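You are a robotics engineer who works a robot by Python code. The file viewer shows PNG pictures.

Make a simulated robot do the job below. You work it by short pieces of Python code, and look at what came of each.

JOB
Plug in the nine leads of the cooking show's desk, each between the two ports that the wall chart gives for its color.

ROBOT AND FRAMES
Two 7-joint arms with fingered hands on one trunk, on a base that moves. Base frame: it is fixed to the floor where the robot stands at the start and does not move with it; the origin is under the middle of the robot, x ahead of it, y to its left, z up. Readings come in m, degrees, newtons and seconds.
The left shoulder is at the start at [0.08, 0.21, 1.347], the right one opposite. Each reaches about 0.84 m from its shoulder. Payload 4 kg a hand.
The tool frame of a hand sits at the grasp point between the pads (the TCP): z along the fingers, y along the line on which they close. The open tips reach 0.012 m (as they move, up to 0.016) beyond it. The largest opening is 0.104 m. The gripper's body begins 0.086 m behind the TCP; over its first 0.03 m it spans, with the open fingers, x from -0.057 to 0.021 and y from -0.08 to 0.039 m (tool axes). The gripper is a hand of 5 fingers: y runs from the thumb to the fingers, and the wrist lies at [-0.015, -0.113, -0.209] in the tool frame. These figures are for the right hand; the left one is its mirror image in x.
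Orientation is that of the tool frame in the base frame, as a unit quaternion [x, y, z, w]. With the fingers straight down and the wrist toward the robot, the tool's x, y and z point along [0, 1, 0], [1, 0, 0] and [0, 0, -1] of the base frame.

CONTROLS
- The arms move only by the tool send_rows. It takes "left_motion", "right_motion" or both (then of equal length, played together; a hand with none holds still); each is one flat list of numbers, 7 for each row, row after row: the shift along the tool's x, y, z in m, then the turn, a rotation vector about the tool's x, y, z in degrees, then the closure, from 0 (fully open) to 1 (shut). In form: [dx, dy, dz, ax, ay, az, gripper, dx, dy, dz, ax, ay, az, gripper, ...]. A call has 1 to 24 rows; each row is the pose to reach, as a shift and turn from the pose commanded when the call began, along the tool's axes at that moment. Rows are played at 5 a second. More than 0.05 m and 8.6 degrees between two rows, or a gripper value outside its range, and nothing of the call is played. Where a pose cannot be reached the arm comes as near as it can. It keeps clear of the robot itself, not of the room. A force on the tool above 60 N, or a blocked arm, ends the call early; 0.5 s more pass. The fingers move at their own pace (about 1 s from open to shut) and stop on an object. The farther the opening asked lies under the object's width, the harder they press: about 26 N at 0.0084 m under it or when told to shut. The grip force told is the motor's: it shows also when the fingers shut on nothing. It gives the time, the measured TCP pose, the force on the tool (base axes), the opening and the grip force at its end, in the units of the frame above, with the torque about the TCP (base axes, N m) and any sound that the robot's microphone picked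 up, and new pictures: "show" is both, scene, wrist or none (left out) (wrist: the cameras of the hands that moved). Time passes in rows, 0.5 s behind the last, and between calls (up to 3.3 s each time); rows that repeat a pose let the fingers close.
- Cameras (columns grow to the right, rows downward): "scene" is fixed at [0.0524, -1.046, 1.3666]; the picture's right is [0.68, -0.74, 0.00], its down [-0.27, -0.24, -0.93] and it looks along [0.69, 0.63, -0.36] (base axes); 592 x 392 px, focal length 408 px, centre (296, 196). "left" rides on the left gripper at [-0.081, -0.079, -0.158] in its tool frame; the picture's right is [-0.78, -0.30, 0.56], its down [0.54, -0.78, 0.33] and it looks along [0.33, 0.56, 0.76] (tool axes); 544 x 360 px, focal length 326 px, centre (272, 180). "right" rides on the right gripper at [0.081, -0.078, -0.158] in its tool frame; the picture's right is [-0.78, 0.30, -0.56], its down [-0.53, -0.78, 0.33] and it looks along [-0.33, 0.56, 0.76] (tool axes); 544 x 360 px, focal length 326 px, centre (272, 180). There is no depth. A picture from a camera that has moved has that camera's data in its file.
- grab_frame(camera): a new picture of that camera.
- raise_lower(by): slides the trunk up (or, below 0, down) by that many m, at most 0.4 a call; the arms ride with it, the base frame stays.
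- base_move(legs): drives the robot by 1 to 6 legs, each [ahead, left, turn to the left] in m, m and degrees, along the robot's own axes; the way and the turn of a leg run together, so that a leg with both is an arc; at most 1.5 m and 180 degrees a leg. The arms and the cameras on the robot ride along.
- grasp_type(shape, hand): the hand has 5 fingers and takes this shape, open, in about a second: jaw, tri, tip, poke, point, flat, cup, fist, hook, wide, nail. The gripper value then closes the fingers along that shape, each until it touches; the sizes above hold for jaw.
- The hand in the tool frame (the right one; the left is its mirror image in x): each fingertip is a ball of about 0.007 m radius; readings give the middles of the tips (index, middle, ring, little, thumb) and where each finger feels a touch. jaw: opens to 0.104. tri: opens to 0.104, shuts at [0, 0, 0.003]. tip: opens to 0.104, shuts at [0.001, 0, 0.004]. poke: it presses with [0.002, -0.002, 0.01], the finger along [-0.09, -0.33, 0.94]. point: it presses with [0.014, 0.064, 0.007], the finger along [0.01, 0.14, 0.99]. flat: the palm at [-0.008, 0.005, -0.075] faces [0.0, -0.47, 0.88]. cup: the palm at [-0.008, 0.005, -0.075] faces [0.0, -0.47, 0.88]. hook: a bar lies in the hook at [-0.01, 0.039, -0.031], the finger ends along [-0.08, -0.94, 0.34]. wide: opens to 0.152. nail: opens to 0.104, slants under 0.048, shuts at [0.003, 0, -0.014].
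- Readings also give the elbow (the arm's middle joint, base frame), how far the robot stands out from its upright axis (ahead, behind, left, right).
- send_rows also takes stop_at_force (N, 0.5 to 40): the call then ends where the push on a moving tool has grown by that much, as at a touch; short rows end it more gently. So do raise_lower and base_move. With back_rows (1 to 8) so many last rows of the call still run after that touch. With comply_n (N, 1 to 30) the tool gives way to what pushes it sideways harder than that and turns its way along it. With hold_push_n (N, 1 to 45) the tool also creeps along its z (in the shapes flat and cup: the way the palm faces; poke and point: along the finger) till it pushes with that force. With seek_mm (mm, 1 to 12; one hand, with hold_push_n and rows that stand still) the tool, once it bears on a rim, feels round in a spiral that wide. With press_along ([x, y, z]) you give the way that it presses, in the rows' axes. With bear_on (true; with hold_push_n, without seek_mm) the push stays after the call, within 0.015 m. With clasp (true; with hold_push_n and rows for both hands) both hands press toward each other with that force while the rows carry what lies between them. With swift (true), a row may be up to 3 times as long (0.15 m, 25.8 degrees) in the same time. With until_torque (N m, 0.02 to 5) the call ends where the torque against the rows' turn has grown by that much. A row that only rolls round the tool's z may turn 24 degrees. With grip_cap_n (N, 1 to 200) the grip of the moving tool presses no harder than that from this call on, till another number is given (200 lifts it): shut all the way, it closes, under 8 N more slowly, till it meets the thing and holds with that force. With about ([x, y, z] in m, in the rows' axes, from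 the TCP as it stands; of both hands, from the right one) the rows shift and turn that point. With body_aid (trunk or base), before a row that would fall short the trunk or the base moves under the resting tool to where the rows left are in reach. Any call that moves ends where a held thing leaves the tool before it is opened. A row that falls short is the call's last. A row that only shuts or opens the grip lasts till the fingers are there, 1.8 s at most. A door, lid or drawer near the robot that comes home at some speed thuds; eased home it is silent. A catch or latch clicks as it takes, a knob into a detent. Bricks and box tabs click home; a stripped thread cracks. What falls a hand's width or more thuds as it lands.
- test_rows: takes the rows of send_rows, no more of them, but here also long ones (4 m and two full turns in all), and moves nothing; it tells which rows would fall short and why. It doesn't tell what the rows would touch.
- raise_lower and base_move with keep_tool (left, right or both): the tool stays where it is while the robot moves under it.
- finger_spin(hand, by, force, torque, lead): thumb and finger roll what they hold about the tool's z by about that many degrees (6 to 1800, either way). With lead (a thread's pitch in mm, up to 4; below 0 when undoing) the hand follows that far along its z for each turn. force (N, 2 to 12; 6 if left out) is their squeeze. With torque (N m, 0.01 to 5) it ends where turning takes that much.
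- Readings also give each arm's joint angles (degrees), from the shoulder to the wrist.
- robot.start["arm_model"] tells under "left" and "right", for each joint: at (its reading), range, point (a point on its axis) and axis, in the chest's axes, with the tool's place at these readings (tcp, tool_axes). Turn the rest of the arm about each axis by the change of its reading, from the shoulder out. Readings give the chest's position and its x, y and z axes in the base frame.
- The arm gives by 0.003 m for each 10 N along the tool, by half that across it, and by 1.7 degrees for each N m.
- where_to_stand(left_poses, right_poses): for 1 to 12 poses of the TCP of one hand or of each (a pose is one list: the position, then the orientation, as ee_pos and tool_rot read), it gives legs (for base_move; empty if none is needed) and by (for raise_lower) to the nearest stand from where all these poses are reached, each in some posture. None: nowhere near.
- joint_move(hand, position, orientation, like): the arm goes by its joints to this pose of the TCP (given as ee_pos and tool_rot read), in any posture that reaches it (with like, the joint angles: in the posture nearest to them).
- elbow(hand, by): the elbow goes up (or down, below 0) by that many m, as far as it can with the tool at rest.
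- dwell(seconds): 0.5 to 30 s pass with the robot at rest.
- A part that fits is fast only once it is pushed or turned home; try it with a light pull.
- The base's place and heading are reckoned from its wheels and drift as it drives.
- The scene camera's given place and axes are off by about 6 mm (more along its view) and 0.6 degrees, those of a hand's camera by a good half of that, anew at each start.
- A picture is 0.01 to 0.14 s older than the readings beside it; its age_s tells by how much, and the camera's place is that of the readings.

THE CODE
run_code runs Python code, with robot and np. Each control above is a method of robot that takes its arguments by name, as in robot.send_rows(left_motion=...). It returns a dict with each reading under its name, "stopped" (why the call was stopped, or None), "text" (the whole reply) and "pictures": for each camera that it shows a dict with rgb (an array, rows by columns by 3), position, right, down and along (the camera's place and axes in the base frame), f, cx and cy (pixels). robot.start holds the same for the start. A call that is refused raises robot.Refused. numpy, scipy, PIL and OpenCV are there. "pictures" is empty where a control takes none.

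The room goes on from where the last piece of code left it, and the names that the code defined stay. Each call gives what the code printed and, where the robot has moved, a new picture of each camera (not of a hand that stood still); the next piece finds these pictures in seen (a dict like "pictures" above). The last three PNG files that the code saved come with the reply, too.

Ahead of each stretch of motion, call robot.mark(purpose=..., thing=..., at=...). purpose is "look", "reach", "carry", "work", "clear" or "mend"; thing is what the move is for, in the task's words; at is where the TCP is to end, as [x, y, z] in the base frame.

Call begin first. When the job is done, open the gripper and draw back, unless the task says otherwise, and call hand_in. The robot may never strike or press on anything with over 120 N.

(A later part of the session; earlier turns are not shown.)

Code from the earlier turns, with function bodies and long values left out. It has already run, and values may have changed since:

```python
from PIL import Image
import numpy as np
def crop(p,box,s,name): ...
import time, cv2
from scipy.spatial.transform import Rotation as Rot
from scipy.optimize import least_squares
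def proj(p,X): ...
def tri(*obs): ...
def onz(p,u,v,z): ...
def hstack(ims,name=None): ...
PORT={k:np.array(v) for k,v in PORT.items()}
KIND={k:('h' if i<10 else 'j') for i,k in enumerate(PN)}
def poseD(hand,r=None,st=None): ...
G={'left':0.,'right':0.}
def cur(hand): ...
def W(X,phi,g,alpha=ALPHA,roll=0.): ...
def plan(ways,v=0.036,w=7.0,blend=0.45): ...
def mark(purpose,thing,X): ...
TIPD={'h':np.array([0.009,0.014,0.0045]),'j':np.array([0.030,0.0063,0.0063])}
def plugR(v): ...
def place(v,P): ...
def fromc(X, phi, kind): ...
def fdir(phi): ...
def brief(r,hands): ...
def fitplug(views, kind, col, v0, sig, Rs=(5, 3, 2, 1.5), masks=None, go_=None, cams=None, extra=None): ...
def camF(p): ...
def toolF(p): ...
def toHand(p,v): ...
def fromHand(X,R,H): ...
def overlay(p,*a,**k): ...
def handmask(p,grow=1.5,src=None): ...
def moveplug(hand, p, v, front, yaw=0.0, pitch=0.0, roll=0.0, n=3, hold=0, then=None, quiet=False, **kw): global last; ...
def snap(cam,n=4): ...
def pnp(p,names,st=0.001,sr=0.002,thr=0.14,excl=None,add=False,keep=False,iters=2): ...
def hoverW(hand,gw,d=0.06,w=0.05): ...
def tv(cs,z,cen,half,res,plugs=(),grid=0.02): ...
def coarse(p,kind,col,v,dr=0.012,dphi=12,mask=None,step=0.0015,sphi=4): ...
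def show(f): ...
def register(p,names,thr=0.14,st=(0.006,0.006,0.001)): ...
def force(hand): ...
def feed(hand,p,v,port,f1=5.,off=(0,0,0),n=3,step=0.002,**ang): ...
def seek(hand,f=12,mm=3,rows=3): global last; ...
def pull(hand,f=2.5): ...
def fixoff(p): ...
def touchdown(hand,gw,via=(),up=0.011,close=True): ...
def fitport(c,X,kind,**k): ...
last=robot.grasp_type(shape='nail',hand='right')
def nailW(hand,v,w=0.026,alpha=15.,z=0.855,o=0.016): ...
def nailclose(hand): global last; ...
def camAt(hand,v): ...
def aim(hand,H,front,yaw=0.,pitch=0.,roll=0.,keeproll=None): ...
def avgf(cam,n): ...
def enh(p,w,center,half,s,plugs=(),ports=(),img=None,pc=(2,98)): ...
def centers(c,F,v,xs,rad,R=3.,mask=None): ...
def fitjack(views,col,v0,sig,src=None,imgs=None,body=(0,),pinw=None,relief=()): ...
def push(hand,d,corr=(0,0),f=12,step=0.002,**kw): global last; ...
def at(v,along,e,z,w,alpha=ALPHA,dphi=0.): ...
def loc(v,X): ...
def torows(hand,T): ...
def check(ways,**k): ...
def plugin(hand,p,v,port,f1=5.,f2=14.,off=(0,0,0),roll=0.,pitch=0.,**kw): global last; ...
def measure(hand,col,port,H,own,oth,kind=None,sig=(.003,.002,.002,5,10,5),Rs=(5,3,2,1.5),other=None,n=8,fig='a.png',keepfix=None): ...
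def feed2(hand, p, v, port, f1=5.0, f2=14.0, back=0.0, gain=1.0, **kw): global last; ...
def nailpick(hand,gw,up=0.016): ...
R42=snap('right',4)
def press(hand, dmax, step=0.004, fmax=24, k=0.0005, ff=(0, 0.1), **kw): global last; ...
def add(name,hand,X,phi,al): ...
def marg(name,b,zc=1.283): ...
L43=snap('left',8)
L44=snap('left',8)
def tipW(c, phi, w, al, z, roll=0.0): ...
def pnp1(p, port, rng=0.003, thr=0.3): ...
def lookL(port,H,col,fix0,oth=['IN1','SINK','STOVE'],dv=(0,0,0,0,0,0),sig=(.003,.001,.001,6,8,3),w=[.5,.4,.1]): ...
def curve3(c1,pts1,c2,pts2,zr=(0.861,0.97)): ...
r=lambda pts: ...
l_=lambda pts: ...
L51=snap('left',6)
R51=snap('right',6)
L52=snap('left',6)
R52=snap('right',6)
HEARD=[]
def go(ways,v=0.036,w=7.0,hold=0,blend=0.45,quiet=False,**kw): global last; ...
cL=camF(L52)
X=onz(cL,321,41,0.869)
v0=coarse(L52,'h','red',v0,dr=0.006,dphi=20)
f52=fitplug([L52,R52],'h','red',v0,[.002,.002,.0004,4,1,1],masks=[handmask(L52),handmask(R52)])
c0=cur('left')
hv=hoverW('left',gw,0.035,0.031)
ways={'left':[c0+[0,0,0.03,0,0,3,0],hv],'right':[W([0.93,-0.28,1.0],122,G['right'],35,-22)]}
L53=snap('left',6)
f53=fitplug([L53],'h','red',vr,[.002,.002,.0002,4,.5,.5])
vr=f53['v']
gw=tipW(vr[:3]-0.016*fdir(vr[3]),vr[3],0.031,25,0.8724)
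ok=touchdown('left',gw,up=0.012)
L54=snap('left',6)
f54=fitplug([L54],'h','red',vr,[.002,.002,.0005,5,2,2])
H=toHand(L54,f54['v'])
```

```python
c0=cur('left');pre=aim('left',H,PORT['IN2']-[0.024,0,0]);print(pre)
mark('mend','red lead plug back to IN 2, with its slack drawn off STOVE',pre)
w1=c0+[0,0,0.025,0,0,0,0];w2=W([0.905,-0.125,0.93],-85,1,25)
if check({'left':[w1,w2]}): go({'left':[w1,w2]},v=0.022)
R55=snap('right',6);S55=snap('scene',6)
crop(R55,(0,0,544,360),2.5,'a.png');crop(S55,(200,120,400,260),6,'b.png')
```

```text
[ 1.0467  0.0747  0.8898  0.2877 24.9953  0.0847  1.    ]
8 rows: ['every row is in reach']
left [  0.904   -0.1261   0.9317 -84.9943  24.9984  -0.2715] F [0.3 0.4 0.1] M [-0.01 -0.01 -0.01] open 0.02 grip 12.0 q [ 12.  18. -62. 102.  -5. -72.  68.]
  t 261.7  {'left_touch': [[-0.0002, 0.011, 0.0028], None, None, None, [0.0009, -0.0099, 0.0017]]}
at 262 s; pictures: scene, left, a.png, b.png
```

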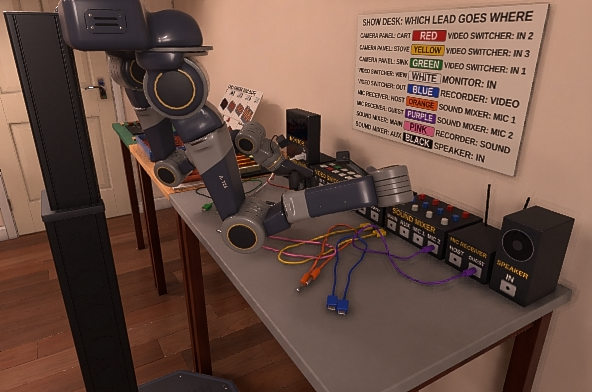

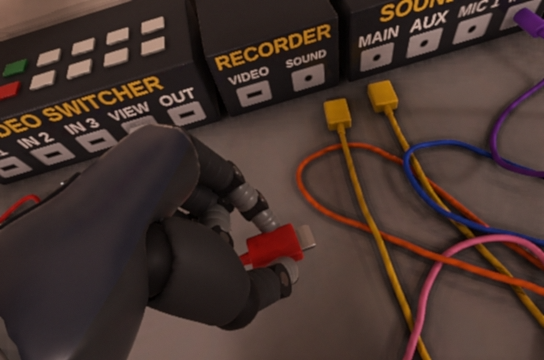

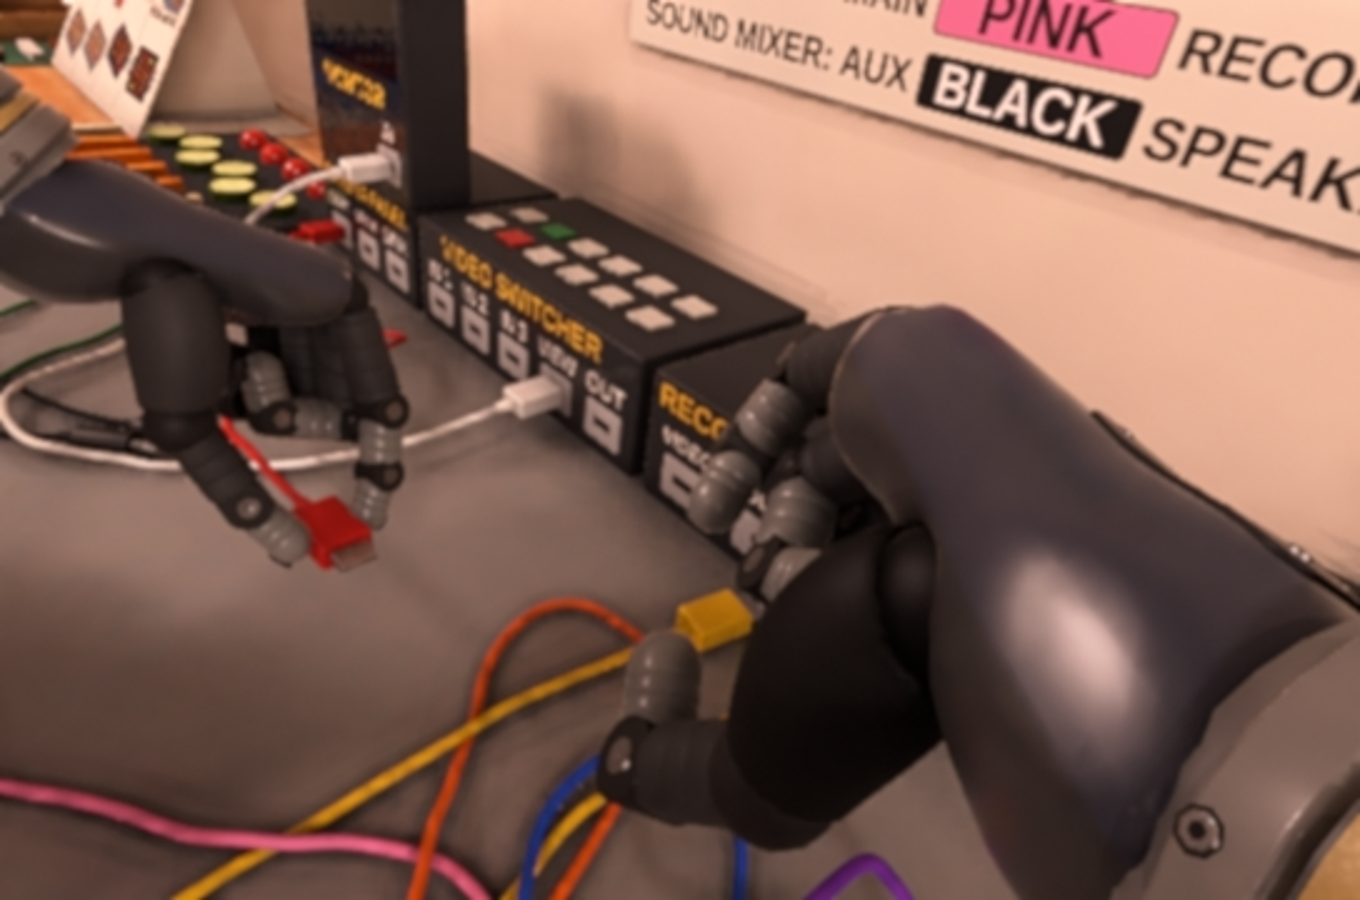

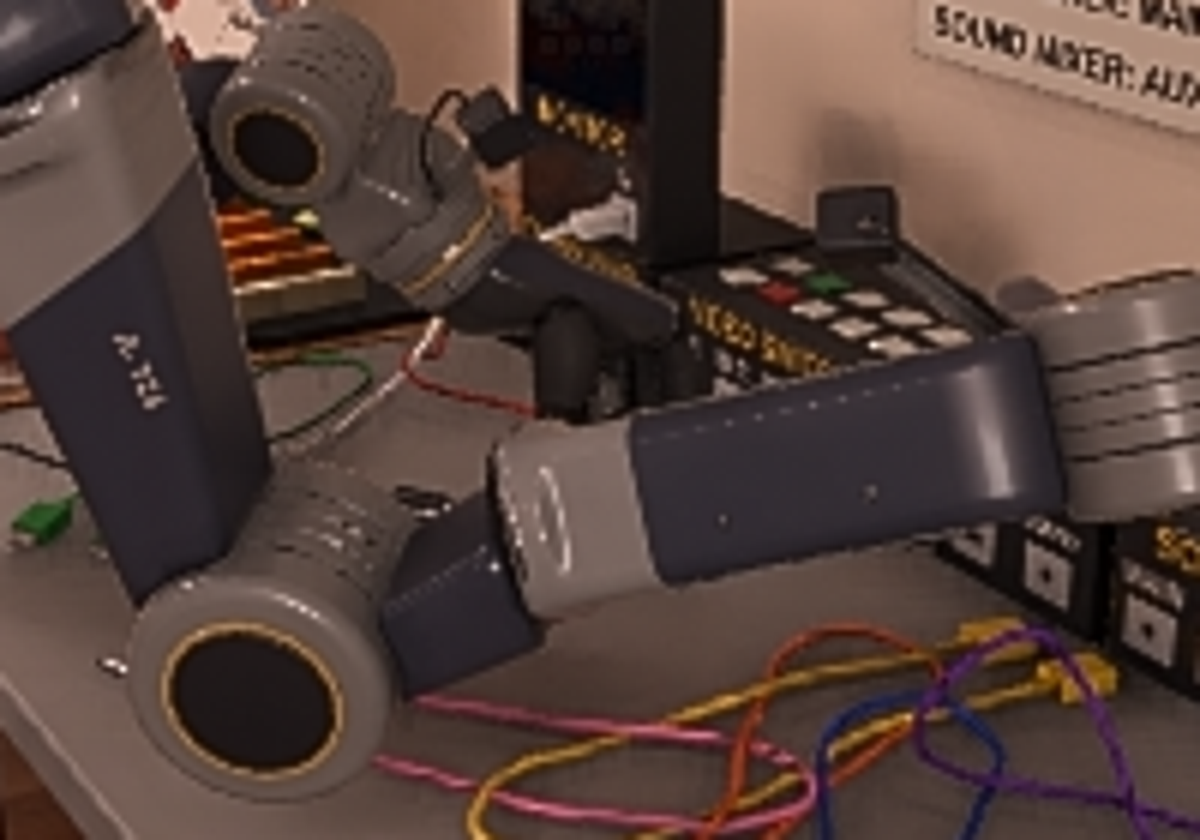

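```python
L55=snap('left',6);pnp(L55,['IN2','IN3','OUT','VIDEO','SOUND','MAIN','AUX']);pnp(R55,['OUT','IN3','IN2','IN1','SINK','STOVE'])
print(tri((camF(L55),30,197),(camF(R55),160,135)))
for u,v in [(2,220),(15,205),(28,197),(38,198)]: print([np.round(onz(camF(L55),u,v,z),3).tolist() for z in (0.863,0.88)])
for u,v in [(244+1,192),(270,184),(268,178),(288,188.5)]: print([np.round(onz(camF(S55),u,v,z),3).tolist() for z in (0.863,0.88)])
hstack([Image.fromarray(L55['rgb']).crop((0,130,120,260)).resize((720,780),3),Image.fromarray(R55['rgb']).crop((60,70,200,220)).resize((728,780),3)],'a.png')
```

```text
pnp left [('IN2', 0.08), ('IN3', 0.13), ('OUT', 0.11), ('VIDEO', 0.08), ('SOUND', 0.09), ('MAIN', 0.09), ('AUX', 0.08)] dropped [] fix [-1.1 -0.8  1.2] [ 0.   -0.01 -0.03] res [0.07 0.06 0.05 0.05 0.09 0.08 0.06]
pnp right [('OUT', 0.07), ('IN2', 0.08), ('IN1', 0.1), ('SINK', 0.09), ('STOVE', 0.07)] dropped [('IN3', 0.48)] fix [0.6 0.3 0.4] [ 0.01 -0.05 -0.05] res [0.12 0.02 0.07 0.14 0.12]
(array([1.0389, 0.0935, 0.8816]), [[0.5, 0.9], [0.3, -0.5]])
[[1.038, 0.14, 0.863], [1.024, 0.12, 0.88]]
[[1.053, 0.129, 0.863], [1.037, 0.11, 0.88]]
[[1.058, 0.116, 0.863], [1.042, 0.098, 0.88]]
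[[1.053, 0.104, 0.863], [1.038, 0.087, 0.88]]
[[0.864, 0.217, 0.863], [0.846, 0.176, 0.88]]
[[0.974, 0.246, 0.863], [0.953, 0.204, 0.88]]
[[0.998, 0.309, 0.863], [0.976, 0.265, 0.88]]
[[1.008, 0.173, 0.863], [0.986, 0.133, 0.88]]
at 262 s; pictures: a.png
```

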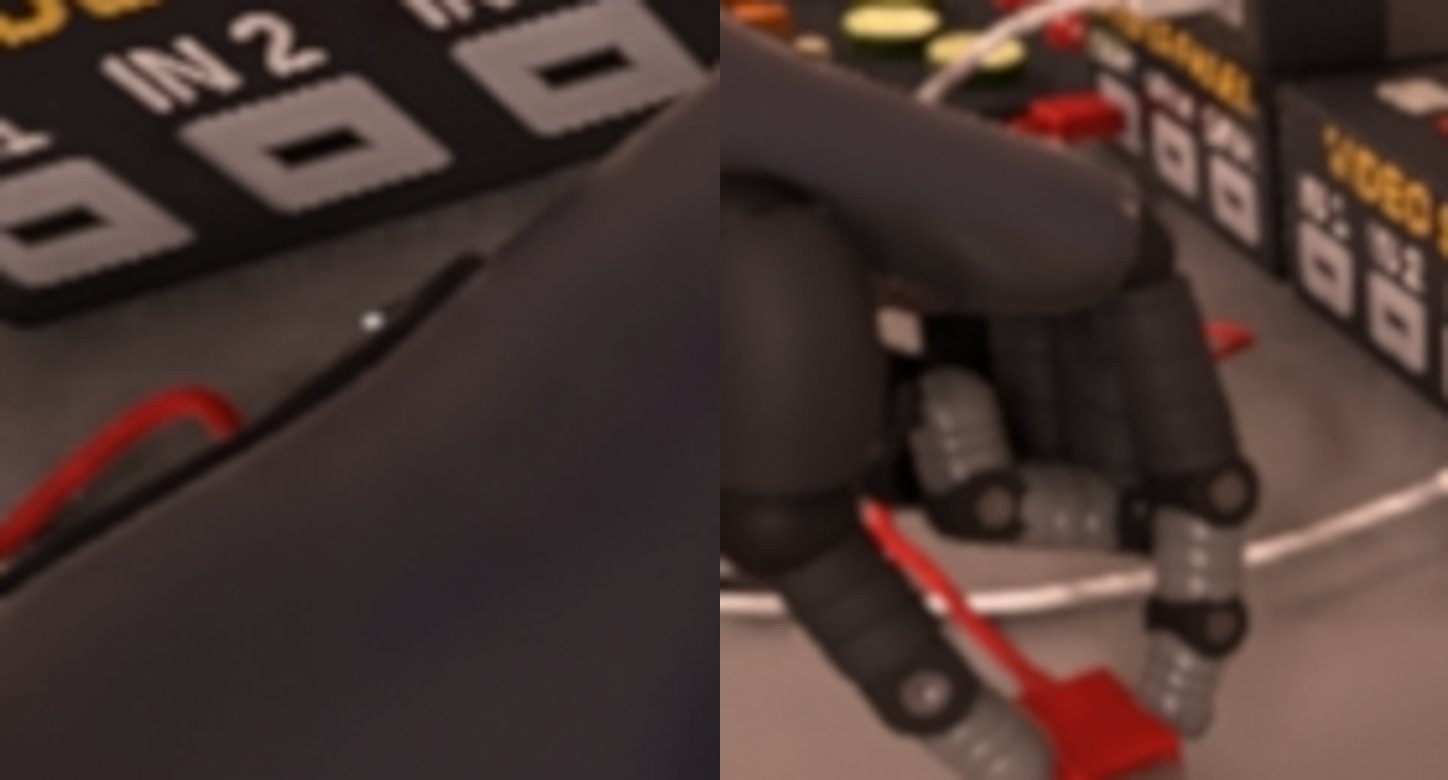

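```python
f55=fitplug([L55,R55],'h','red',fromHand(*toolF(L55),H),[.002,.002,.002,4,8,4],masks=[handmask(L55),handmask(R55,0.3,L55)]);show(f55);H=toHand(L55,f55['v'])
pre=aim('left',H,PORT['IN2']-[0.024,0,0],yaw=1.5);print(pre)
w1=W([0.84,-0.09,0.955],-55,1,25);w2=W([0.88,0.02,0.96],-15,1,25);w3=W([1.0,0.068,0.92],0,1,25)
if check({'left':[w1,w2,w3,pre]}): go({'left':[w1,w2,w3,pre]},v=0.028,hold=1)
A,B,f=measure('left','red','IN2',H,['IN2','IN1','IN3'],['OUT','IN3','IN1','SINK','STOVE'])
crop(B,(40,40,300,240),5,'b.png')
```

```text
[  0.906   -0.1412   0.9247 -85.7316   1.0994  -3.1336] med 0.09 n 118 bias [-0.4  -0.58] sd [0.2 0.1 0.4] [0.6 1.6 2.5]
[ 1.0467  0.0739  0.8902  2.3223 23.9539  2.9068  1.    ]
17 rows: ['every row is in reach']
left [ 1.05    0.0754  0.8893  2.1577 24.072   2.8898] F [-0.1 -1.2  0.1] M [ 0.02 -0.01  0.01] open 0.0175 grip 11.9 q [ -12.   38.  -30.   59.  -28. -101.  131.]
  t 266.2  {'left_touch': [[-0.001, 0.011, 0.0037], None, None, None, [-0.0023, -0.0102, 0.0032]]}
pnp left [] dropped [('IN2', 0.38), ('IN1', 0.51), ('IN3', 0.32)] fix [0. 0. 0.] [0. 0. 0.] res []
pnp right [('OUT', 0.08)] dropped [('IN3', 0.56), ('IN1', 0.49), ('SINK', 4.55), ('STOVE', 13.7)] fix [0.4 0.1 0.5] [ 0.04 -0.05 -0.02] res [0.03]
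[ 1.0644  0.0795  0.8816  6.5374 -1.4842 -1.0873] med 0.14 n 93 bias [-0.47 -0.24] sd [0.1 0.4 0.8] [0.8 1.9 3.8]
pred [ 1.0636  0.0776  0.8826  1.3023  0.2611 -0.0333]  tip-port mm [-11.6   4.5  -2.8]
at 266 s; pictures: scene, left, a.png, b.png
```

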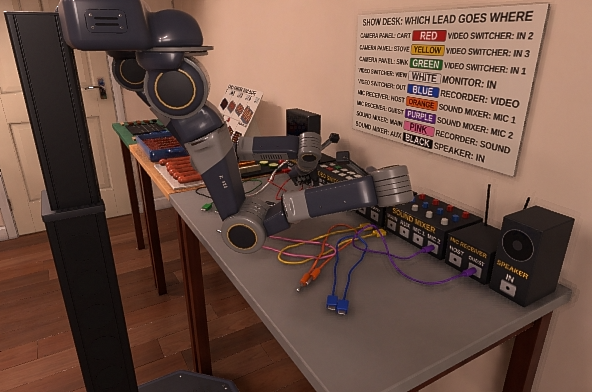

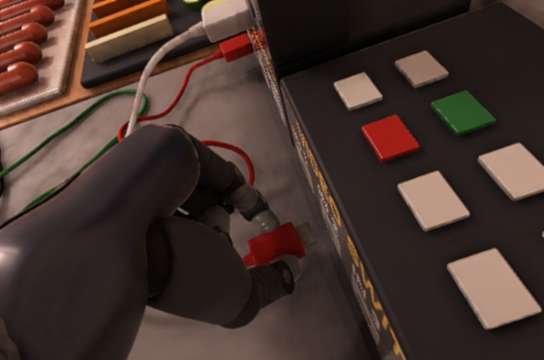

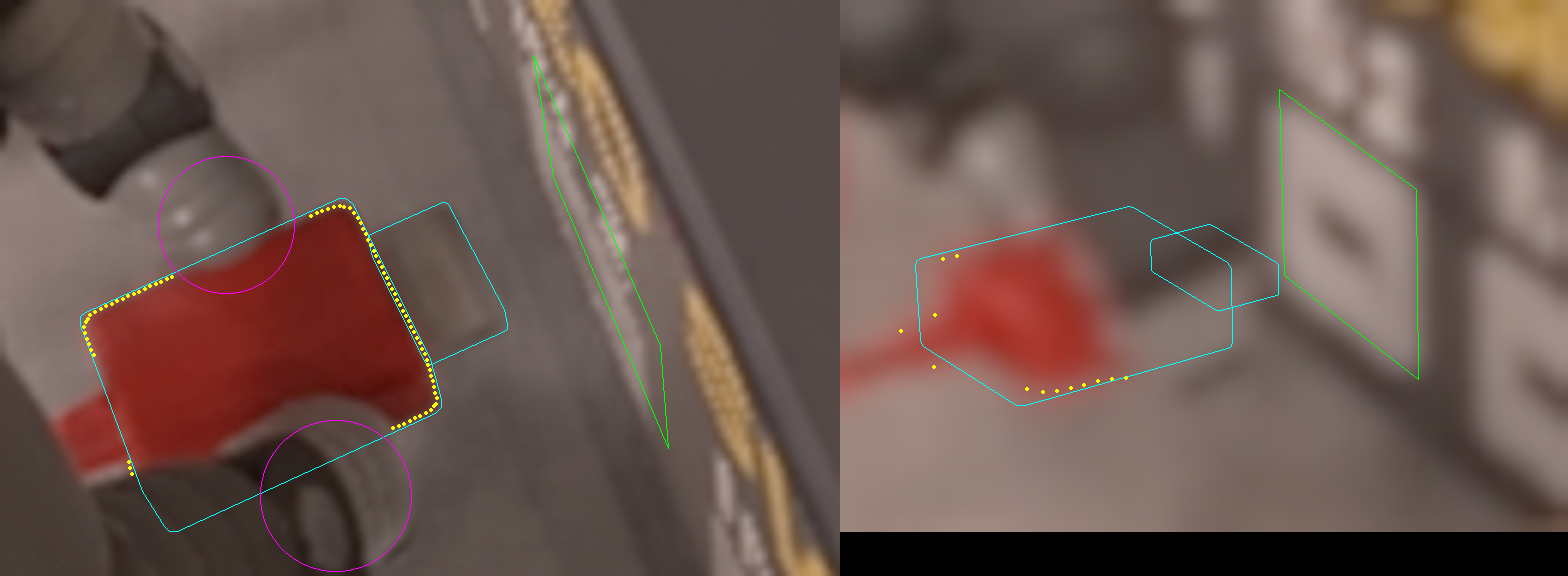

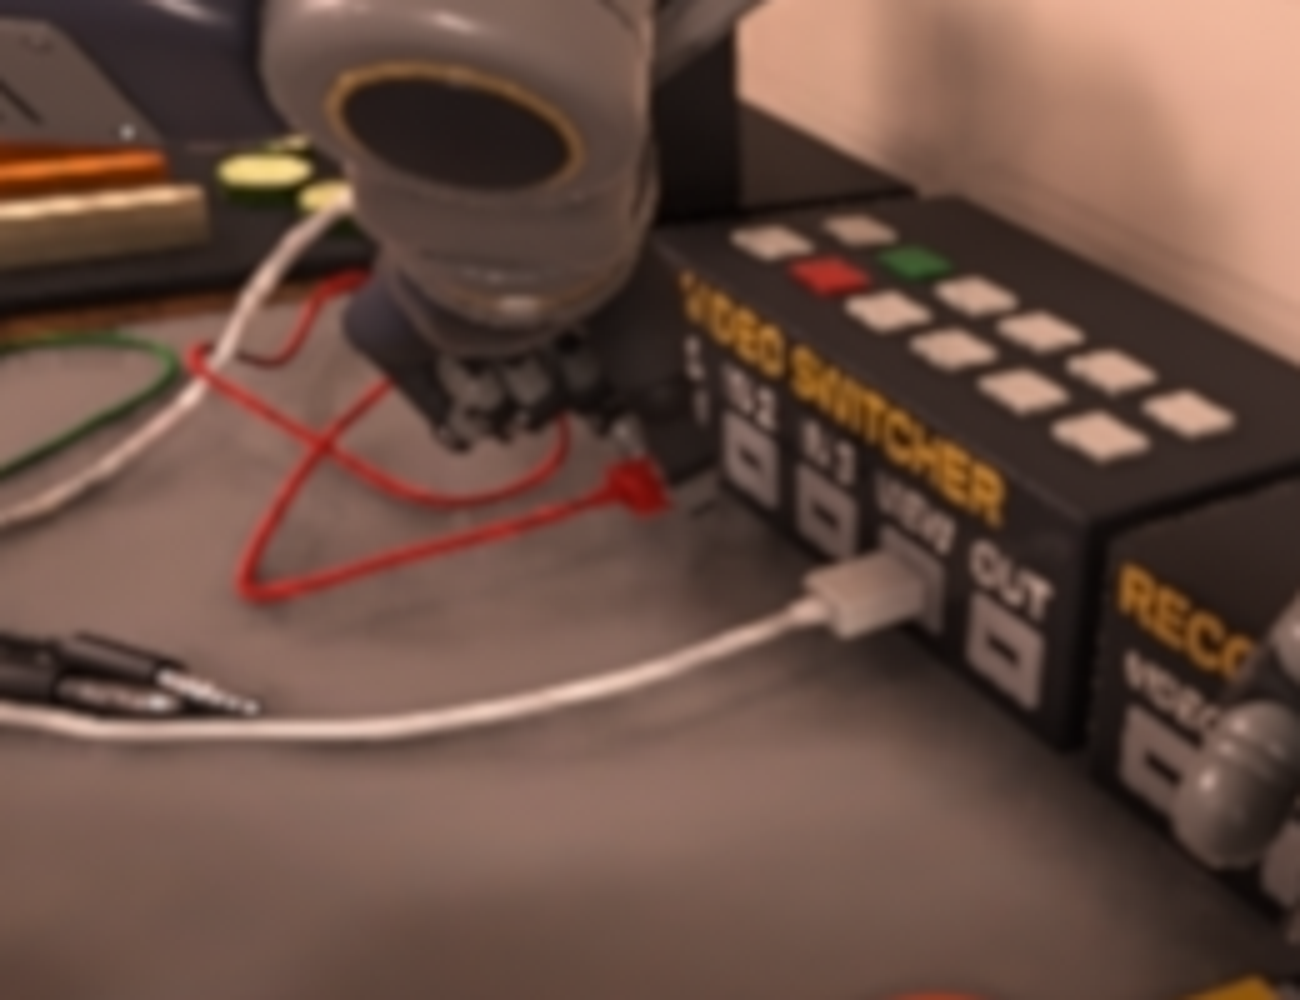

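```python
from scipy.ndimage import gaussian_filter
def boxfaces(X,dim):
    a,b,h=dim[0]/2,dim[1]/2,dim[2];top=np.array([[-a,-b,0],[a,-b,0],[a,b,0],[-a,b,0]])+X;F=[(top,np.array([0,0,1.]))]
    for i,nr in enumerate([[0,-1,0],[1,0,0],[0,1,0],[-1,0,0]]):
        p,q=top[i],top[(i+1)%4];F.append((np.array([p,q,q-[0,0,h],p-[0,0,h]]),np.array(nr,float)))
    return F
def polycov(uv,xx,yy,sg):
    # soft coverage of a convex polygon
    from scipy.special import ndtr
    s=np.sign(np.cross(uv[1]-uv[0],uv[2]-uv[1]));D=[]
    for a,b in zip(uv,np.roll(uv,-1,0)):
        e=(b-a)/max(np.linalg.norm(b-a),1e-9);D.append(ndtr(s*(e[0]*(yy-a[1])-e[1]*(xx-a[0]))/sg))
    return np.clip(D[0]+D[2]-1,0,1)*np.clip(D[1]+D[3]-1,0,1)
def fitbox(c,X,dim,free=False,d0=(0,0)):
    F=[f for f,nr in boxfaces(X,dim) if (c['position']-f[0])@nr>0];U=[proj(c,f) for f in F];al=np.concatenate(U)+d0
    x0,y0=np.floor(al.min(0)-3).astype(int);x1,y1=np.ceil(al.max(0)+3).astype(int)
    if x0<0 or y0<0 or x1>=c['rgb'].shape[1] or y1>=c['rgb'].shape[0]: return None
    yy,xx=np.mgrid[y0:y1,x0:x1]+.5;m=polycov(cv2.boxPoints(cv2.minAreaRect(al.astype(np.float32))).astype(float),xx,yy,2.5)>0.08
    xx,yy=xx[m],yy[m];I=c['rgb'][y0:y1,x0:x1].astype(float)[m]
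    def res(x):
        UU=U if not free else [proj(c,f) for f,nr in boxfaces(X,np.array(dim)+x[3:]*1e-3) if (c['position']-f[0])@nr>0]
        A_=np.stack([polycov(u+x[:2],xx,yy,abs(x[2])+.2) for u in UU]+[np.ones(len(xx))],1);k=np.linalg.lstsq(A_,I,rcond=1e-3)[0];res.k=k
        return (A_@k-I).ravel()
    s=least_squares(res,np.r_[d0,0.7,[0,0,0] if free else []],loss='soft_l1',f_scale=6,diff_step=None);r=res(s.x)
    return dict(uv=proj(c,X)+s.x[:2],x=s.x,rms=r.std()/np.linalg.norm(res.k[0])*1.7)
c=camF(L51);print([np.round(onz(c,u/2.5,v/2.5,0.951),4).tolist() for u,v in [(352,115),(375,162),(432,58),(461,100),(547,38)]])
print(tri((c,432/2.5,58/2.5),(camF(R55),556/2.5,231/2.5)),tri((c,461/2.5,100/2.5),(camF(R55),514/2.5,237/2.5)))
print([np.round(onz(camF(L55),u,v,0.951),4).tolist() for u,v in [(15,68),(9,90),(48,57),(45,77),(83,46),(83,67),(118,36),(118,56),(152,26),(153,46)]])
```

```text
[[1.1374, 0.1152, 0.951], [1.1042, 0.1151, 0.951], [1.1374, 0.0813, 0.951], [1.1046, 0.081, 0.951], [1.105, 0.0471, 0.951]]
(array([1.1531, 0.0815, 0.9431]), [[0.2, 0.3], [0.1, -0.2]]) (array([1.1185, 0.0812, 0.9434]), [[0.1, 0.1], [0.0, -0.0]])
[[1.1382, 0.0706, 0.951], [1.1056, 0.0687, 0.951], [1.1396, 0.0377, 0.951], [1.1086, 0.0351, 0.951], [1.1399, 0.0027, 0.951], [1.106, -0.001, 0.951], [1.1384, -0.0321, 0.951], [1.1064, -0.0337, 0.951], [1.1376, -0.0656, 0.951], [1.1052, -0.0661, 0.951]]
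at 266 s; pictures: none, as the robot has not moved
```

```python
BT={(i,j):np.array([1.1185+0.0345*i,0.1152-0.0340*j,0.9432]) for i in range(2) for j in range(5)};BD=[0.018,0.020,0.004]
refs=[L51,L53,L55,R55,R42,L43,L44,R51]
dims=[]
for p in [L51,L53,L55,R42]:
    for k,X in BT.items():
        o=fitbox(camF(p),X,BD,free=True)
        if o and o['rms']<0.08: dims.append(o['x'])
print(len(dims),np.round(np.median(dims,0),2),np.round(np.std(dims,0),2))
BD=np.array(BD)+np.median(dims,0)[3:]*1e-3;print(BD)
for it in range(2):
  for k,X in BT.items():
    ob=[]
    for p in refs:
        o=fitbox(camF(p),X,BD)
        if o and o['rms']<0.08: ob.append((camF(p),*o['uv']))
    if len(ob)>=3:
        Y,r_=tri(*ob);BT[k]=Y
        if it: print(k,np.round(Y,4),r_)
    elif it: print(k,'few',len(ob))
```

```text
22 [ 1.47 -0.7   0.7   1.22  2.22 -2.16] [2.69 1.29 0.17 1.2  1.36 6.91]
[0.0192 0.0222 0.0018]
(0, 0) [1.1195 0.1177 0.943 ] [[-0.1, 0.0], [0.1, -0.0], [-0.1, 0.1], [-0.0, -0.1]]
(0, 1) [1.1196 0.0819 0.943 ] [[0.0, -0.1], [-0.0, -0.0], [-0.1, 0.0]]
(0, 2) [1.1198 0.046  0.943 ] [[0.1, -0.2], [-0.1, -0.1], [0.1, 0.2], [-0.1, -0.1]]
(0, 3) [1.1197 0.0099 0.943 ] [[-0.0, -0.0], [0.1, 0.2], [-0.2, -0.0], [-0.1, -0.2]]
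(0, 4) [ 1.1197 -0.026   0.9431] [[0.1, 0.1], [-0.2, -0.1], [0.0, -0.2]]
(1, 0) few 1
(1, 1) few 0
(1, 2) few 2
(1, 3) few 2
(1, 4) [ 1.1539 -0.0266  0.9394] [[2.7, 3.8], [-1.7, 3.4], [2.6, -4.8]]
at 266 s; pictures: none, as the robot has not moved
```

```python
for j in range(5): BT[(0,j)]=np.array([1.1197,0.1178-0.03595*j,0.943]);BT[(1,j)]=np.array([1.1545,0.1178-0.03595*j,0.943])
for j in range(5):
    ob=[]
    for p in refs:
        o=fitbox(camF(p),BT[(1,j)],BD)
        if o and o['rms']<0.08: ob.append((camF(p),*o['uv']))
    if len(ob)>=2: print(j,tri(*ob))
def pnpX(p,names=(),st=0.0015,sr=0.0012,thr=0.16,btn=True,tb=0.09):
    # camera fix from ports and switcher buttons
    p.setdefault('fix',(np.zeros(3),np.eye(3)))
    for it in range(3):
        c=camF(p);obs=[]
        for k in names:
            f=fitport(c,PORT[k],KIND[k])
            if f and f['rms']<thr and 20<f['k'][1]<250 and f['k'][2]<-0.3*f['k'][1] and abs(f['x'][2])<1.6: obs.append((k,PORT[k],f['uv'],0.2))
        for k,X in (BT.items() if btn else []):
            if (X-c['position'])@c['along']<0.05: continue
            o=fitbox(c,X,BD)
            if o and o['rms']<tb and abs(o['x'][:2]).max()<10: obs.append((k,X,o['uv'],0.35))
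        def res(x):
            p['fix']=(x[:3]*st,Rot.from_rotvec(x[3:]*sr).as_matrix());cc=camF(p)
            return np.concatenate([x]+[(proj(cc,X)-uv)/s_ for k,X,uv,s_ in obs])
        while True:
            s=least_squares(res,np.zeros(6),loss='soft_l1');r=res(s.x);e=np.linalg.norm(r[6:].reshape(-1,2),axis=1)
            if len(obs)>2 and e.max()>3.5: obs.pop(int(e.argmax()))
            else: break
    print('pnpX',p['cam'],[o[0] for o in obs],'fix',np.round(s.x[:3]*st*1e3,1),np.round(np.degrees(s.x[3:]*sr),2),'res',np.round(e*[o[3] for o in obs],2))
A.pop('fix',None);pnpX(A);pnpX(B,['OUT','IN3','IN2'],thr=0.2)
```

```text
2 (array([1.1546, 0.0458, 0.9432]), [[0.0, 0.1], [0.0, -0.1]])
3 (array([1.1549, 0.0099, 0.9431]), [[0.0, 0.1], [0.0, -0.1]])
4 (array([ 1.1535, -0.0263,  0.9407]), [[1.6, 2.9], [-1.1, 2.6], [2.5, 1.3], [2.9, -5.0]])
pnpX left [(0, 0), (0, 2), (1, 0)] fix [ 1.6 -1.6  0.3] [-0.  0.  0.] res [0.17 0.11 0.16]
pnpX right ['OUT', 'IN2'] fix [1.3 0.8 0.2] [-0.   -0.01 -0.02] res [0.15 0.18]
at 266 s; pictures: none, as the robot has not moved
```

```python
def meas(hand,col,port,H,own=(),oth=(),sig=(.002,.001,.001,4,6,3),A=None,B=None,n=10,dv=(0,0,0,0,0,0),fix0=None,other=None):
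    o=other or ('left' if hand=='right' else 'right');kind=KIND[port]
    if A is None:
        A=snap(hand,n);B=snap(o,n)
        if fix0 is not None: A['fix']=fix0
        pnpX(A,own,thr=0.2)
        if fix0 is not None and not np.any(A['fix'][0]): A['fix']=fix0
        pnpX(B,oth,thr=0.2,btn=False)
    v=fromHand(*toolF(A),H)+dv
    if kind=='h': f=fitplug([A,B],'h',col,v,sig,masks=[handmask(A),handmask(B,0.8,A)]);pts=f['pts']
    else: f=fitjack([A,B],col,v,list(sig[:3])+[6,6,.01],relief=(1,) if col!='black' else ());pts=[np.concatenate([f['pts'][0],f['cpts'][0]]),f['cpts'][1]];print(f['cres'])
    show(f);tip=place(f['v'],np.array([TIPD[kind][0],0,0]));print('pred',np.round(v,4),' tip-port mm',np.round((tip-PORT[port])*1e3,1))
    cen=place(f['v'],np.array([0.003 if kind=='h' else 0.01,0,0]));cB=camF(B);hb=int(np.clip(0.045*cB['f']/((cen-cB['position'])@cB['along']),16,60))
    hstack([overlay(A,[(kind,f['v'])],center=cen,half=(70,48),s=6,pts=pts[0],ports=[port],gamma=0.6),overlay(B,[(kind,f['v'])],center=cen,half=(hb,int(hb*0.75)),s=int(380/hb),pts=pts[1],ports=[port],gamma=0.55)],'a.png')
    return A,B,f
A,B,f=meas('left','red','IN2',H,A=A,B=B)
```

```text
[ 1.066   0.0777  0.8824  6.4575 -1.4437 -0.2681] med 0.13 n 97 bias [-0.52 -0.34] sd [0.1 0.3 0.6] [0.8 1.7 2.6]
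pred [ 1.0651  0.076   0.8829  1.3048  0.261  -0.0377]  tip-port mm [-10.    2.7  -2. ]
at 266 s; pictures: a.png
```

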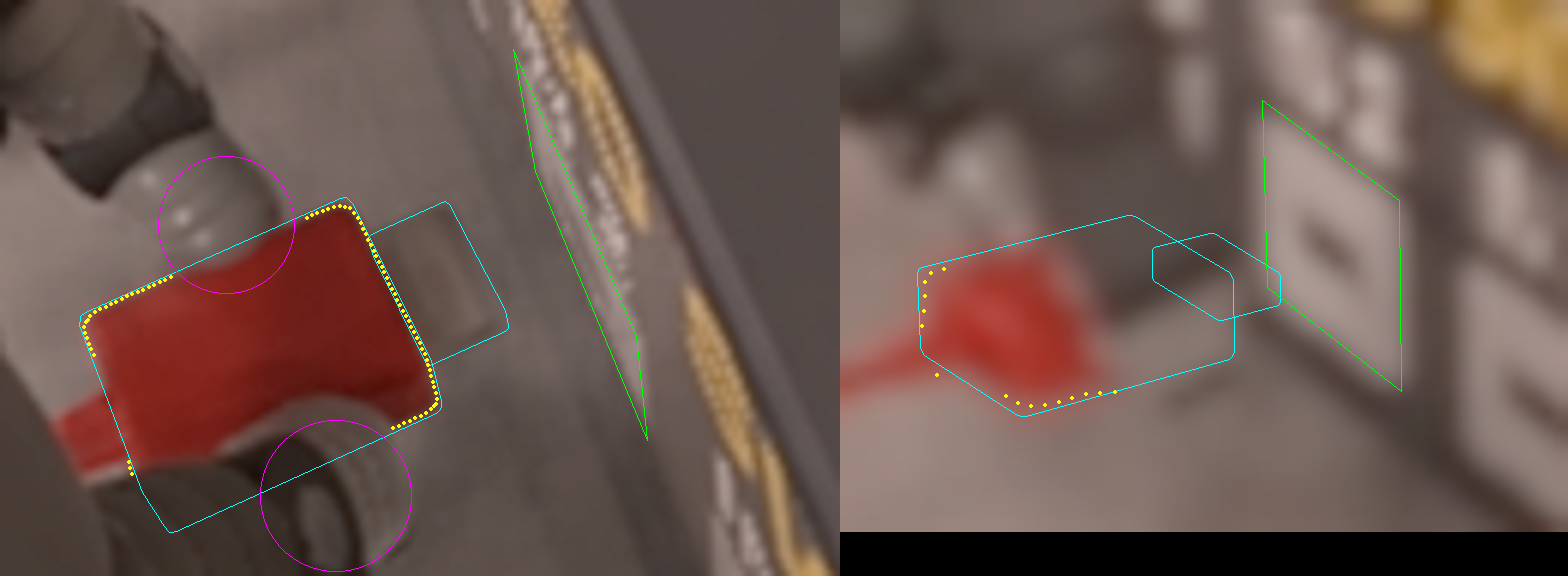

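```python
mark('work','red lead plug into IN 2',pre+[0.022,0,0,0,0,0,0])
def near(hand,A,v,port,gap=0.004,yaw=0.,pitch=0.,dz=0.,roll=0.,**kw):
    Lt=TIPD[KIND[port]][0];F=PORT[port]+[-gap,0,dz]-plugR([0,0,0,yaw,pitch,roll])@[Lt,0,0]
    return moveplug(hand,A,v,F,yaw=yaw,pitch=pitch,roll=roll,n=3,hold=1,**kw)
H=near('left',A,f['v'],'IN2',yaw=2.5,pitch=0.5,roll=f['v'][5])
A,B,f=meas('left','red','IN2',H,oth=['OUT','IN3','IN2','VIDEO'],fix0=A['fix'],sig=(.001,.0007,.0007,3,3,2))
```

```text
left [ 1.055   0.0731  0.8898 -1.5415 25.8942  2.9366] F [ 0.1 -0.2  0.1] M [-0.01  0.03 -0.01] open 0.0182 grip 11.9 q [-11.  36. -31.  62. -29. -98. 129.]
  t 267.2  {'left_touch': [[0.0, 0.0128, 0.0035], None, None, None, [-0.0018, -0.009, 0.0033]]}
pnpX left [(0, 0), (0, 2), (1, 0), (1, 2)] fix [ 2.8 -1.3 -0.3] [-0.01 -0.01 -0.01] res [0.09 0.06 0.1  0.1 ]
pnpX right ['OUT', 'IN2'] fix [1.3 0.7 0.2] [-0.01 -0.01 -0.02] res [0.14 0.16]
[ 1.0709  0.075   0.8838  1.335   0.4974 -0.5201] med 0.13 n 94 bias [-0.54 -0.24] sd [0.1 0.3 0.5] [0.7 1.5 1.9]
pred [ 1.0712  0.0753  0.8837  2.7083  0.2579 -0.2923]  tip-port mm [-5.  -0.7 -0.4]
at 267 s; pictures: scene, left, a.png
```

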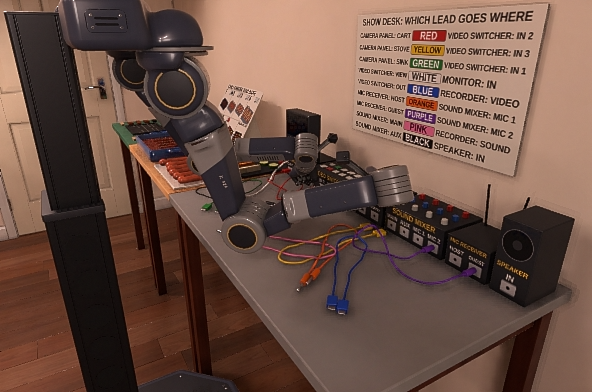

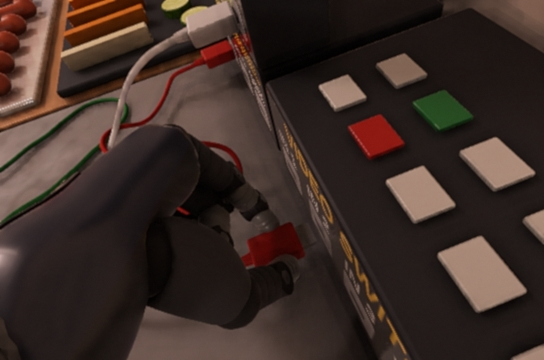

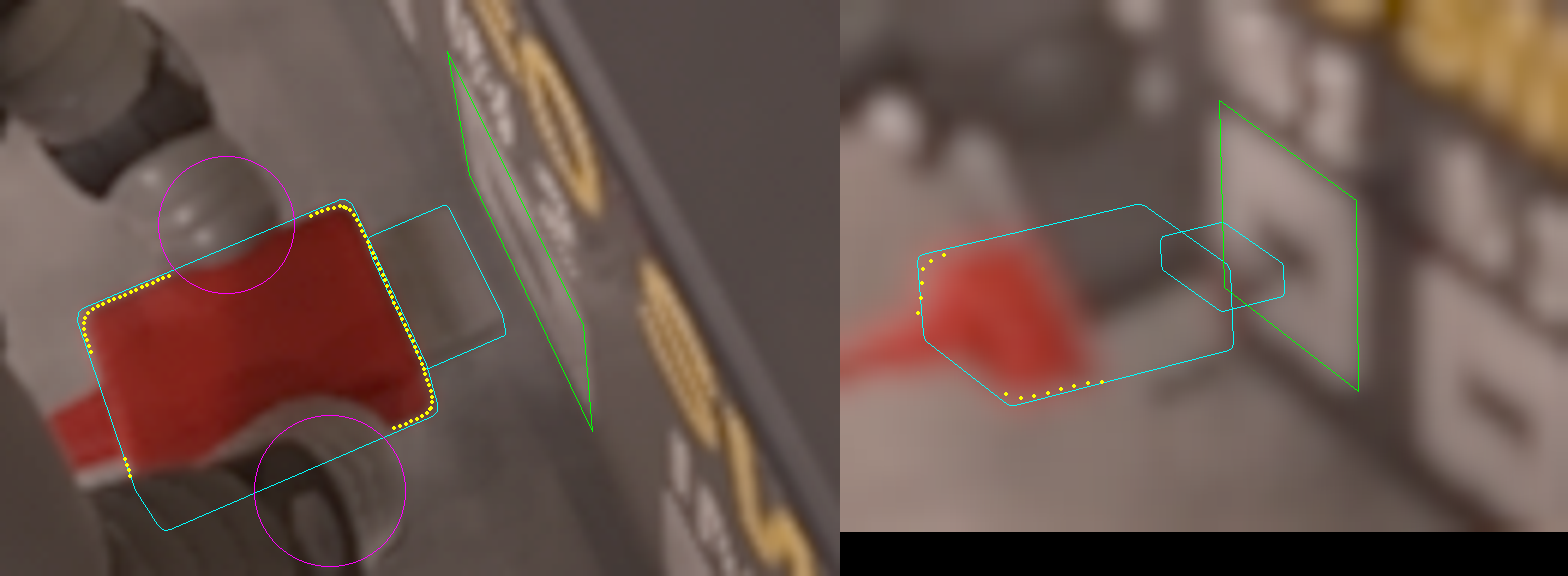

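```python
def feed3(hand,p,v,port,f1=4.,dz=0.,gain=1.,extra=0.004):
    global last
    kind=KIND[port];Lt=TIPD[kind][0];tip=place(v,np.array([Lt,0,0]));e=(PORT[port]+[0,0,dz]-tip)[1:]*gain;X,R=poseD(hand);gap=PORT[port][0]-tip[0]
    d=gap+(Lt+extra if kind=='h' else 0.016);a0=max(gap-0.003,0.001)
    pts=[(a0,*e)]+[(a,*e) for a in np.linspace(a0,d,int(np.ceil((d-a0)/0.0022))+1)[1:]]
    last=robot.send_rows(**{hand+'_motion':[float(a) for q in pts for a in [*(R.T@q),0,0,0,G[hand]]]},stop_at_force=f1);brief(last,[hand])
    return toHand(p,v)
H=feed3('left',A,f['v'],'IN2',dz=0.0004)
A,B,f=meas('left','red','IN2',H,oth=['OUT','IN3','VIDEO'],fix0=A['fix'],sig=(.001,.0007,.0007,3,3,2))
```

```text
left [ 1.0624  0.0757  0.8906 -1.5485 25.7838  2.919 ] F [-2.9  2.7  0.2] M [0.03 0.04 0.01] open 0.0196 grip 19.3 q [-11.  37. -30.  60. -29. -97. 129.]
  t 269.1 stopped in row 6 (left hand): the force on the tool changed by as much as was asked; the commanded pose now lies on the row's line, as far along as the tool got {'left_touch': [[-0.0047, 0.0118, 0.0039], None, None, None, [0.0, -0.0092, 0.0022]]}
pnpX left [(0, 0), (0, 1), (0, 2), (0, 3), (1, 0), (1, 2)] fix [ 2.4 -0.9  0.4] [-0.01  0.01  0.13] res [0.23 0.12 0.33 0.63 0.65 0.5 ]
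pnpX right ['OUT'] fix [0.7 0.1 0.9] [ 0.01 -0.01 -0.01] res [0.03]
[ 1.0779  0.0754  0.884  -0.3831 -0.2519 -0.8577] med 0.28 n 67 bias [-0.04 -0.11] sd [0.2 0.3 0.6] [1.1 2.5 1.9]
pred [ 1.0783  0.0766  0.8844  1.2627  0.4637 -0.6138]  tip-port mm [ 1.9 -0.7 -0.2]
at 270 s; pictures: scene, left, a.png
```

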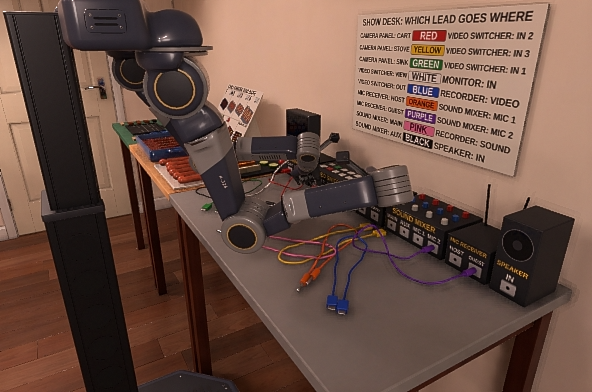

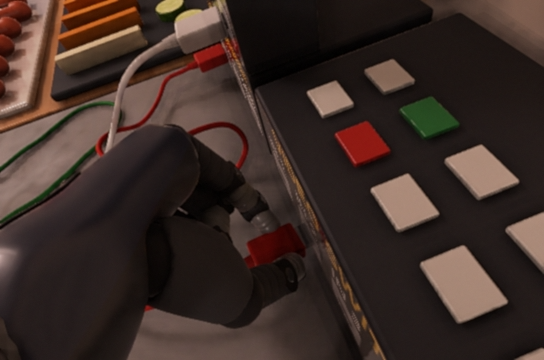

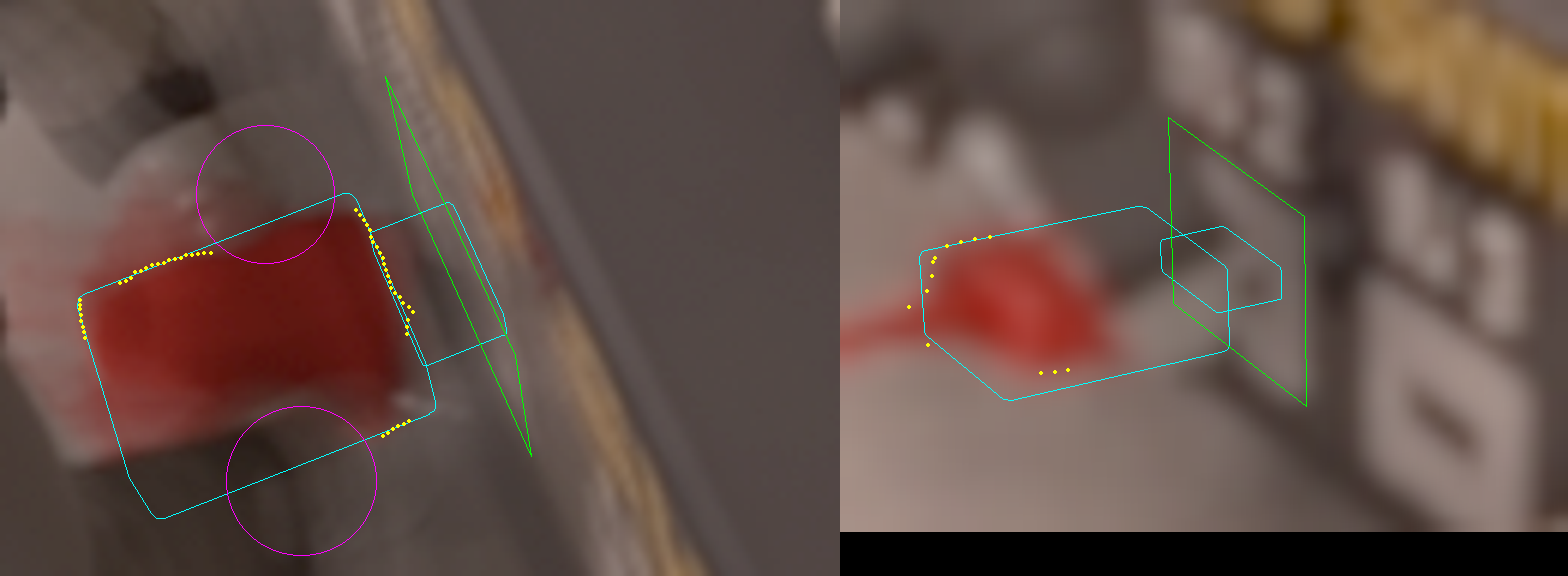

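```python
last=robot.dwell(seconds=0.5);brief(last,['left']);print(last['left_fingertips'])
A=snap('left',10);B=snap('right',10);A['fix']=(np.array([0.0024,-0.001,0]),np.eye(3));pnpX(A);pnpX(B,['OUT','IN3','VIDEO'],thr=0.2,btn=False)
v=coarse(A,'h','red',fromHand(*toolF(A),H),dr=0.005,dphi=24,step=0.001,sphi=3);print(v)
A,B,f=meas('left','red','IN2',toHand(A,v),A=A,B=B,sig=(.002,.002,.002,5,10,5))
```

```text
left [ 1.0607  0.075   0.8919 -1.7871 25.8979  2.8761] F [-2.9  0.1  0. ] M [ 0.03  0.03 -0.02] open 0.0175 grip 25.9 q [-11.  37. -30.  60. -29. -97. 129.]
  t 270.5  {'left_mean force': [-3.34, -0.45, -0.09], 'left_touch': [[-0.0007, 0.0115, 0.0028], None, None, None, [-0.0048, -0.0101, 0.0033]], 'right_mean force': [0.06, -0.01, -0.14]}
[[-0.0004, 0.0153, 0.0035], [0.0082, -0.0017, -0.0595], [0.0264, -0.0042, -0.0664], [0.0368, -0.0049, -0.0708], [-0.0049, -0.0134, 0.0014]]
pnpX left [(0, 0), (0, 2), (1, 0), (1, 2)] fix [ 1.4 -1.  -0.7] [-0.01 -0.    0.01] res [0.08 0.08 0.22 0.06]
pnpX right ['OUT'] fix [ 0.8 -0.   0.7] [ 0.01 -0.01 -0.01] res [0.03]
[ 1.0784  0.0764  0.8848  4.1986  0.503  -0.5674]
[ 1.0781  0.0763  0.8836  6.1125 -7.277  -2.6416] med 0.15 n 95 bias [-0.6  -0.18] sd [0.1 0.5 0.9] [0.8 1.7 2.9]
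pred [ 1.0784  0.0764  0.8848  4.1986  0.503  -0.5674]  tip-port mm [ 2.   1.2 -1.7]
at 270 s; pictures: scene, a.png
```

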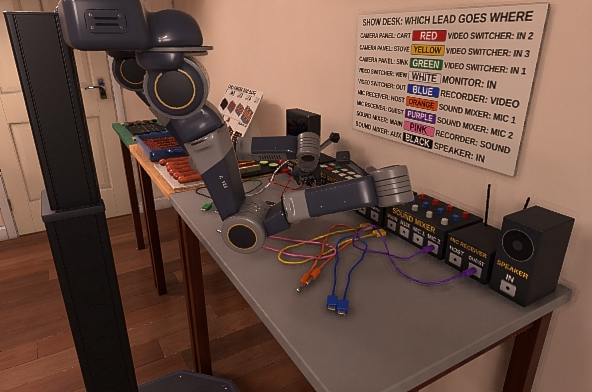

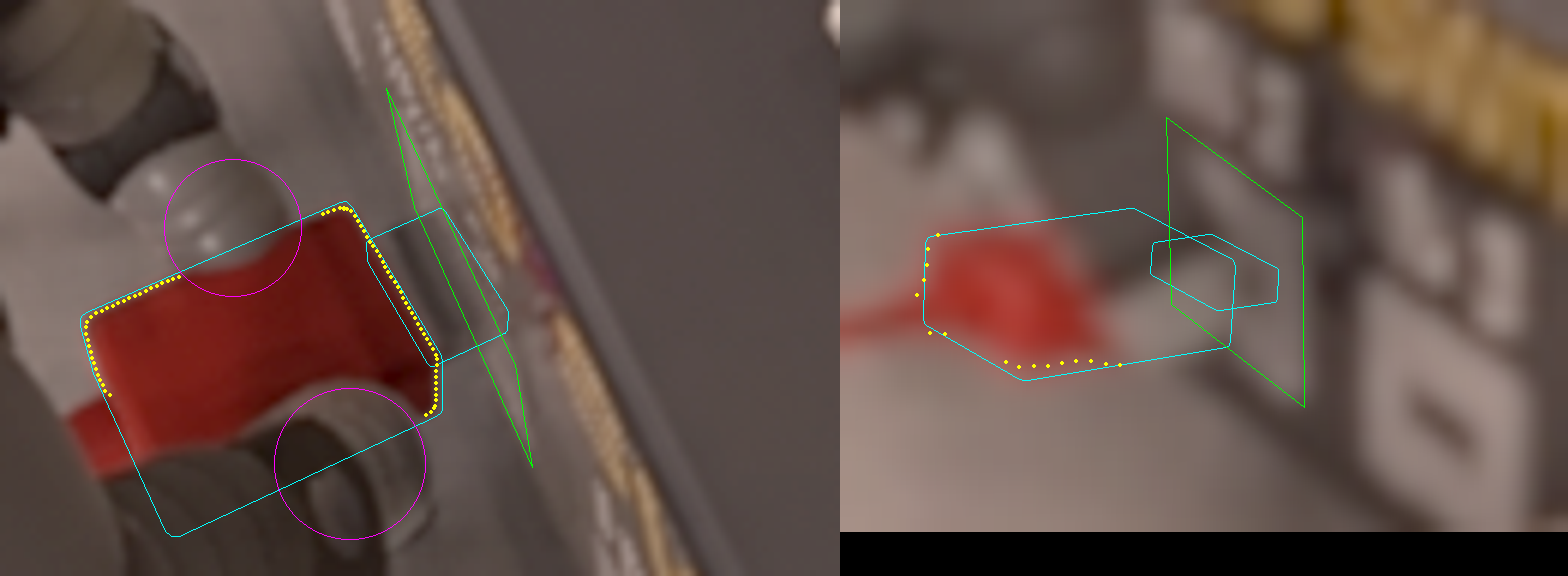

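```python
def straighten(hand,A,v,port,yaw=0.,pitch=0.,back=0.0005,n=3,**kw):
    d=min((PORT[port][0]+0.0015-v[0]),TIPD[KIND[port]][0]);piv=place(v,np.array([d,0,0]))
    return moveplug(hand,A,v,piv-plugR([0,0,0,yaw,pitch,0])@[d,0,0]-[back,0,0],yaw=yaw,pitch=pitch,roll=v[5]*0.5,n=n,hold=1,**kw)
H=straighten('left',A,f['v'],'IN2',yaw=2.,pitch=0.)
A,B,f=meas('left','red','IN2',H,oth=['OUT','IN3','VIDEO'],fix0=A['fix'],sig=(.0015,.001,.001,3,5,3))
```

```text
left [ 1.0619  0.0759  0.8887 -5.2488 33.1437  5.3254] F [0.1 1.3 0. ] M [-0.03 -0.02  0.01] open 0.0189 grip 12.0 q [ -8.  31. -34.  65. -36. -91. 132.]
  t 271.8  {'left_touch': [[-0.001, 0.0112, 0.003], None, None, None, [-0.002, -0.0101, 0.0033]]}
pnpX left [(0, 0), (0, 1), (0, 2), (0, 3), (1, 0), (1, 2)] fix [ 1.6 -1.3  0. ] [ 0.    0.   -0.02] res [0.26 0.1  0.1  0.06 0.16 0.13]
pnpX right ['OUT'] fix [0.7 0.  0.8] [ 0.01 -0.01 -0.01] res [0.02]
[ 1.0781  0.0768  0.8828 -0.2901  0.8089 -1.2363] med 0.1 n 92 bias [-0.68 -0.03] sd [0.1 0.4 0.8] [0.7 1.4 2.4]
pred [ 1.0785  0.0775  0.8828  2.3129  0.1654 -1.2971]  tip-port mm [ 2.1  0.8 -1.3]
at 272 s; pictures: scene, left, a.png
```

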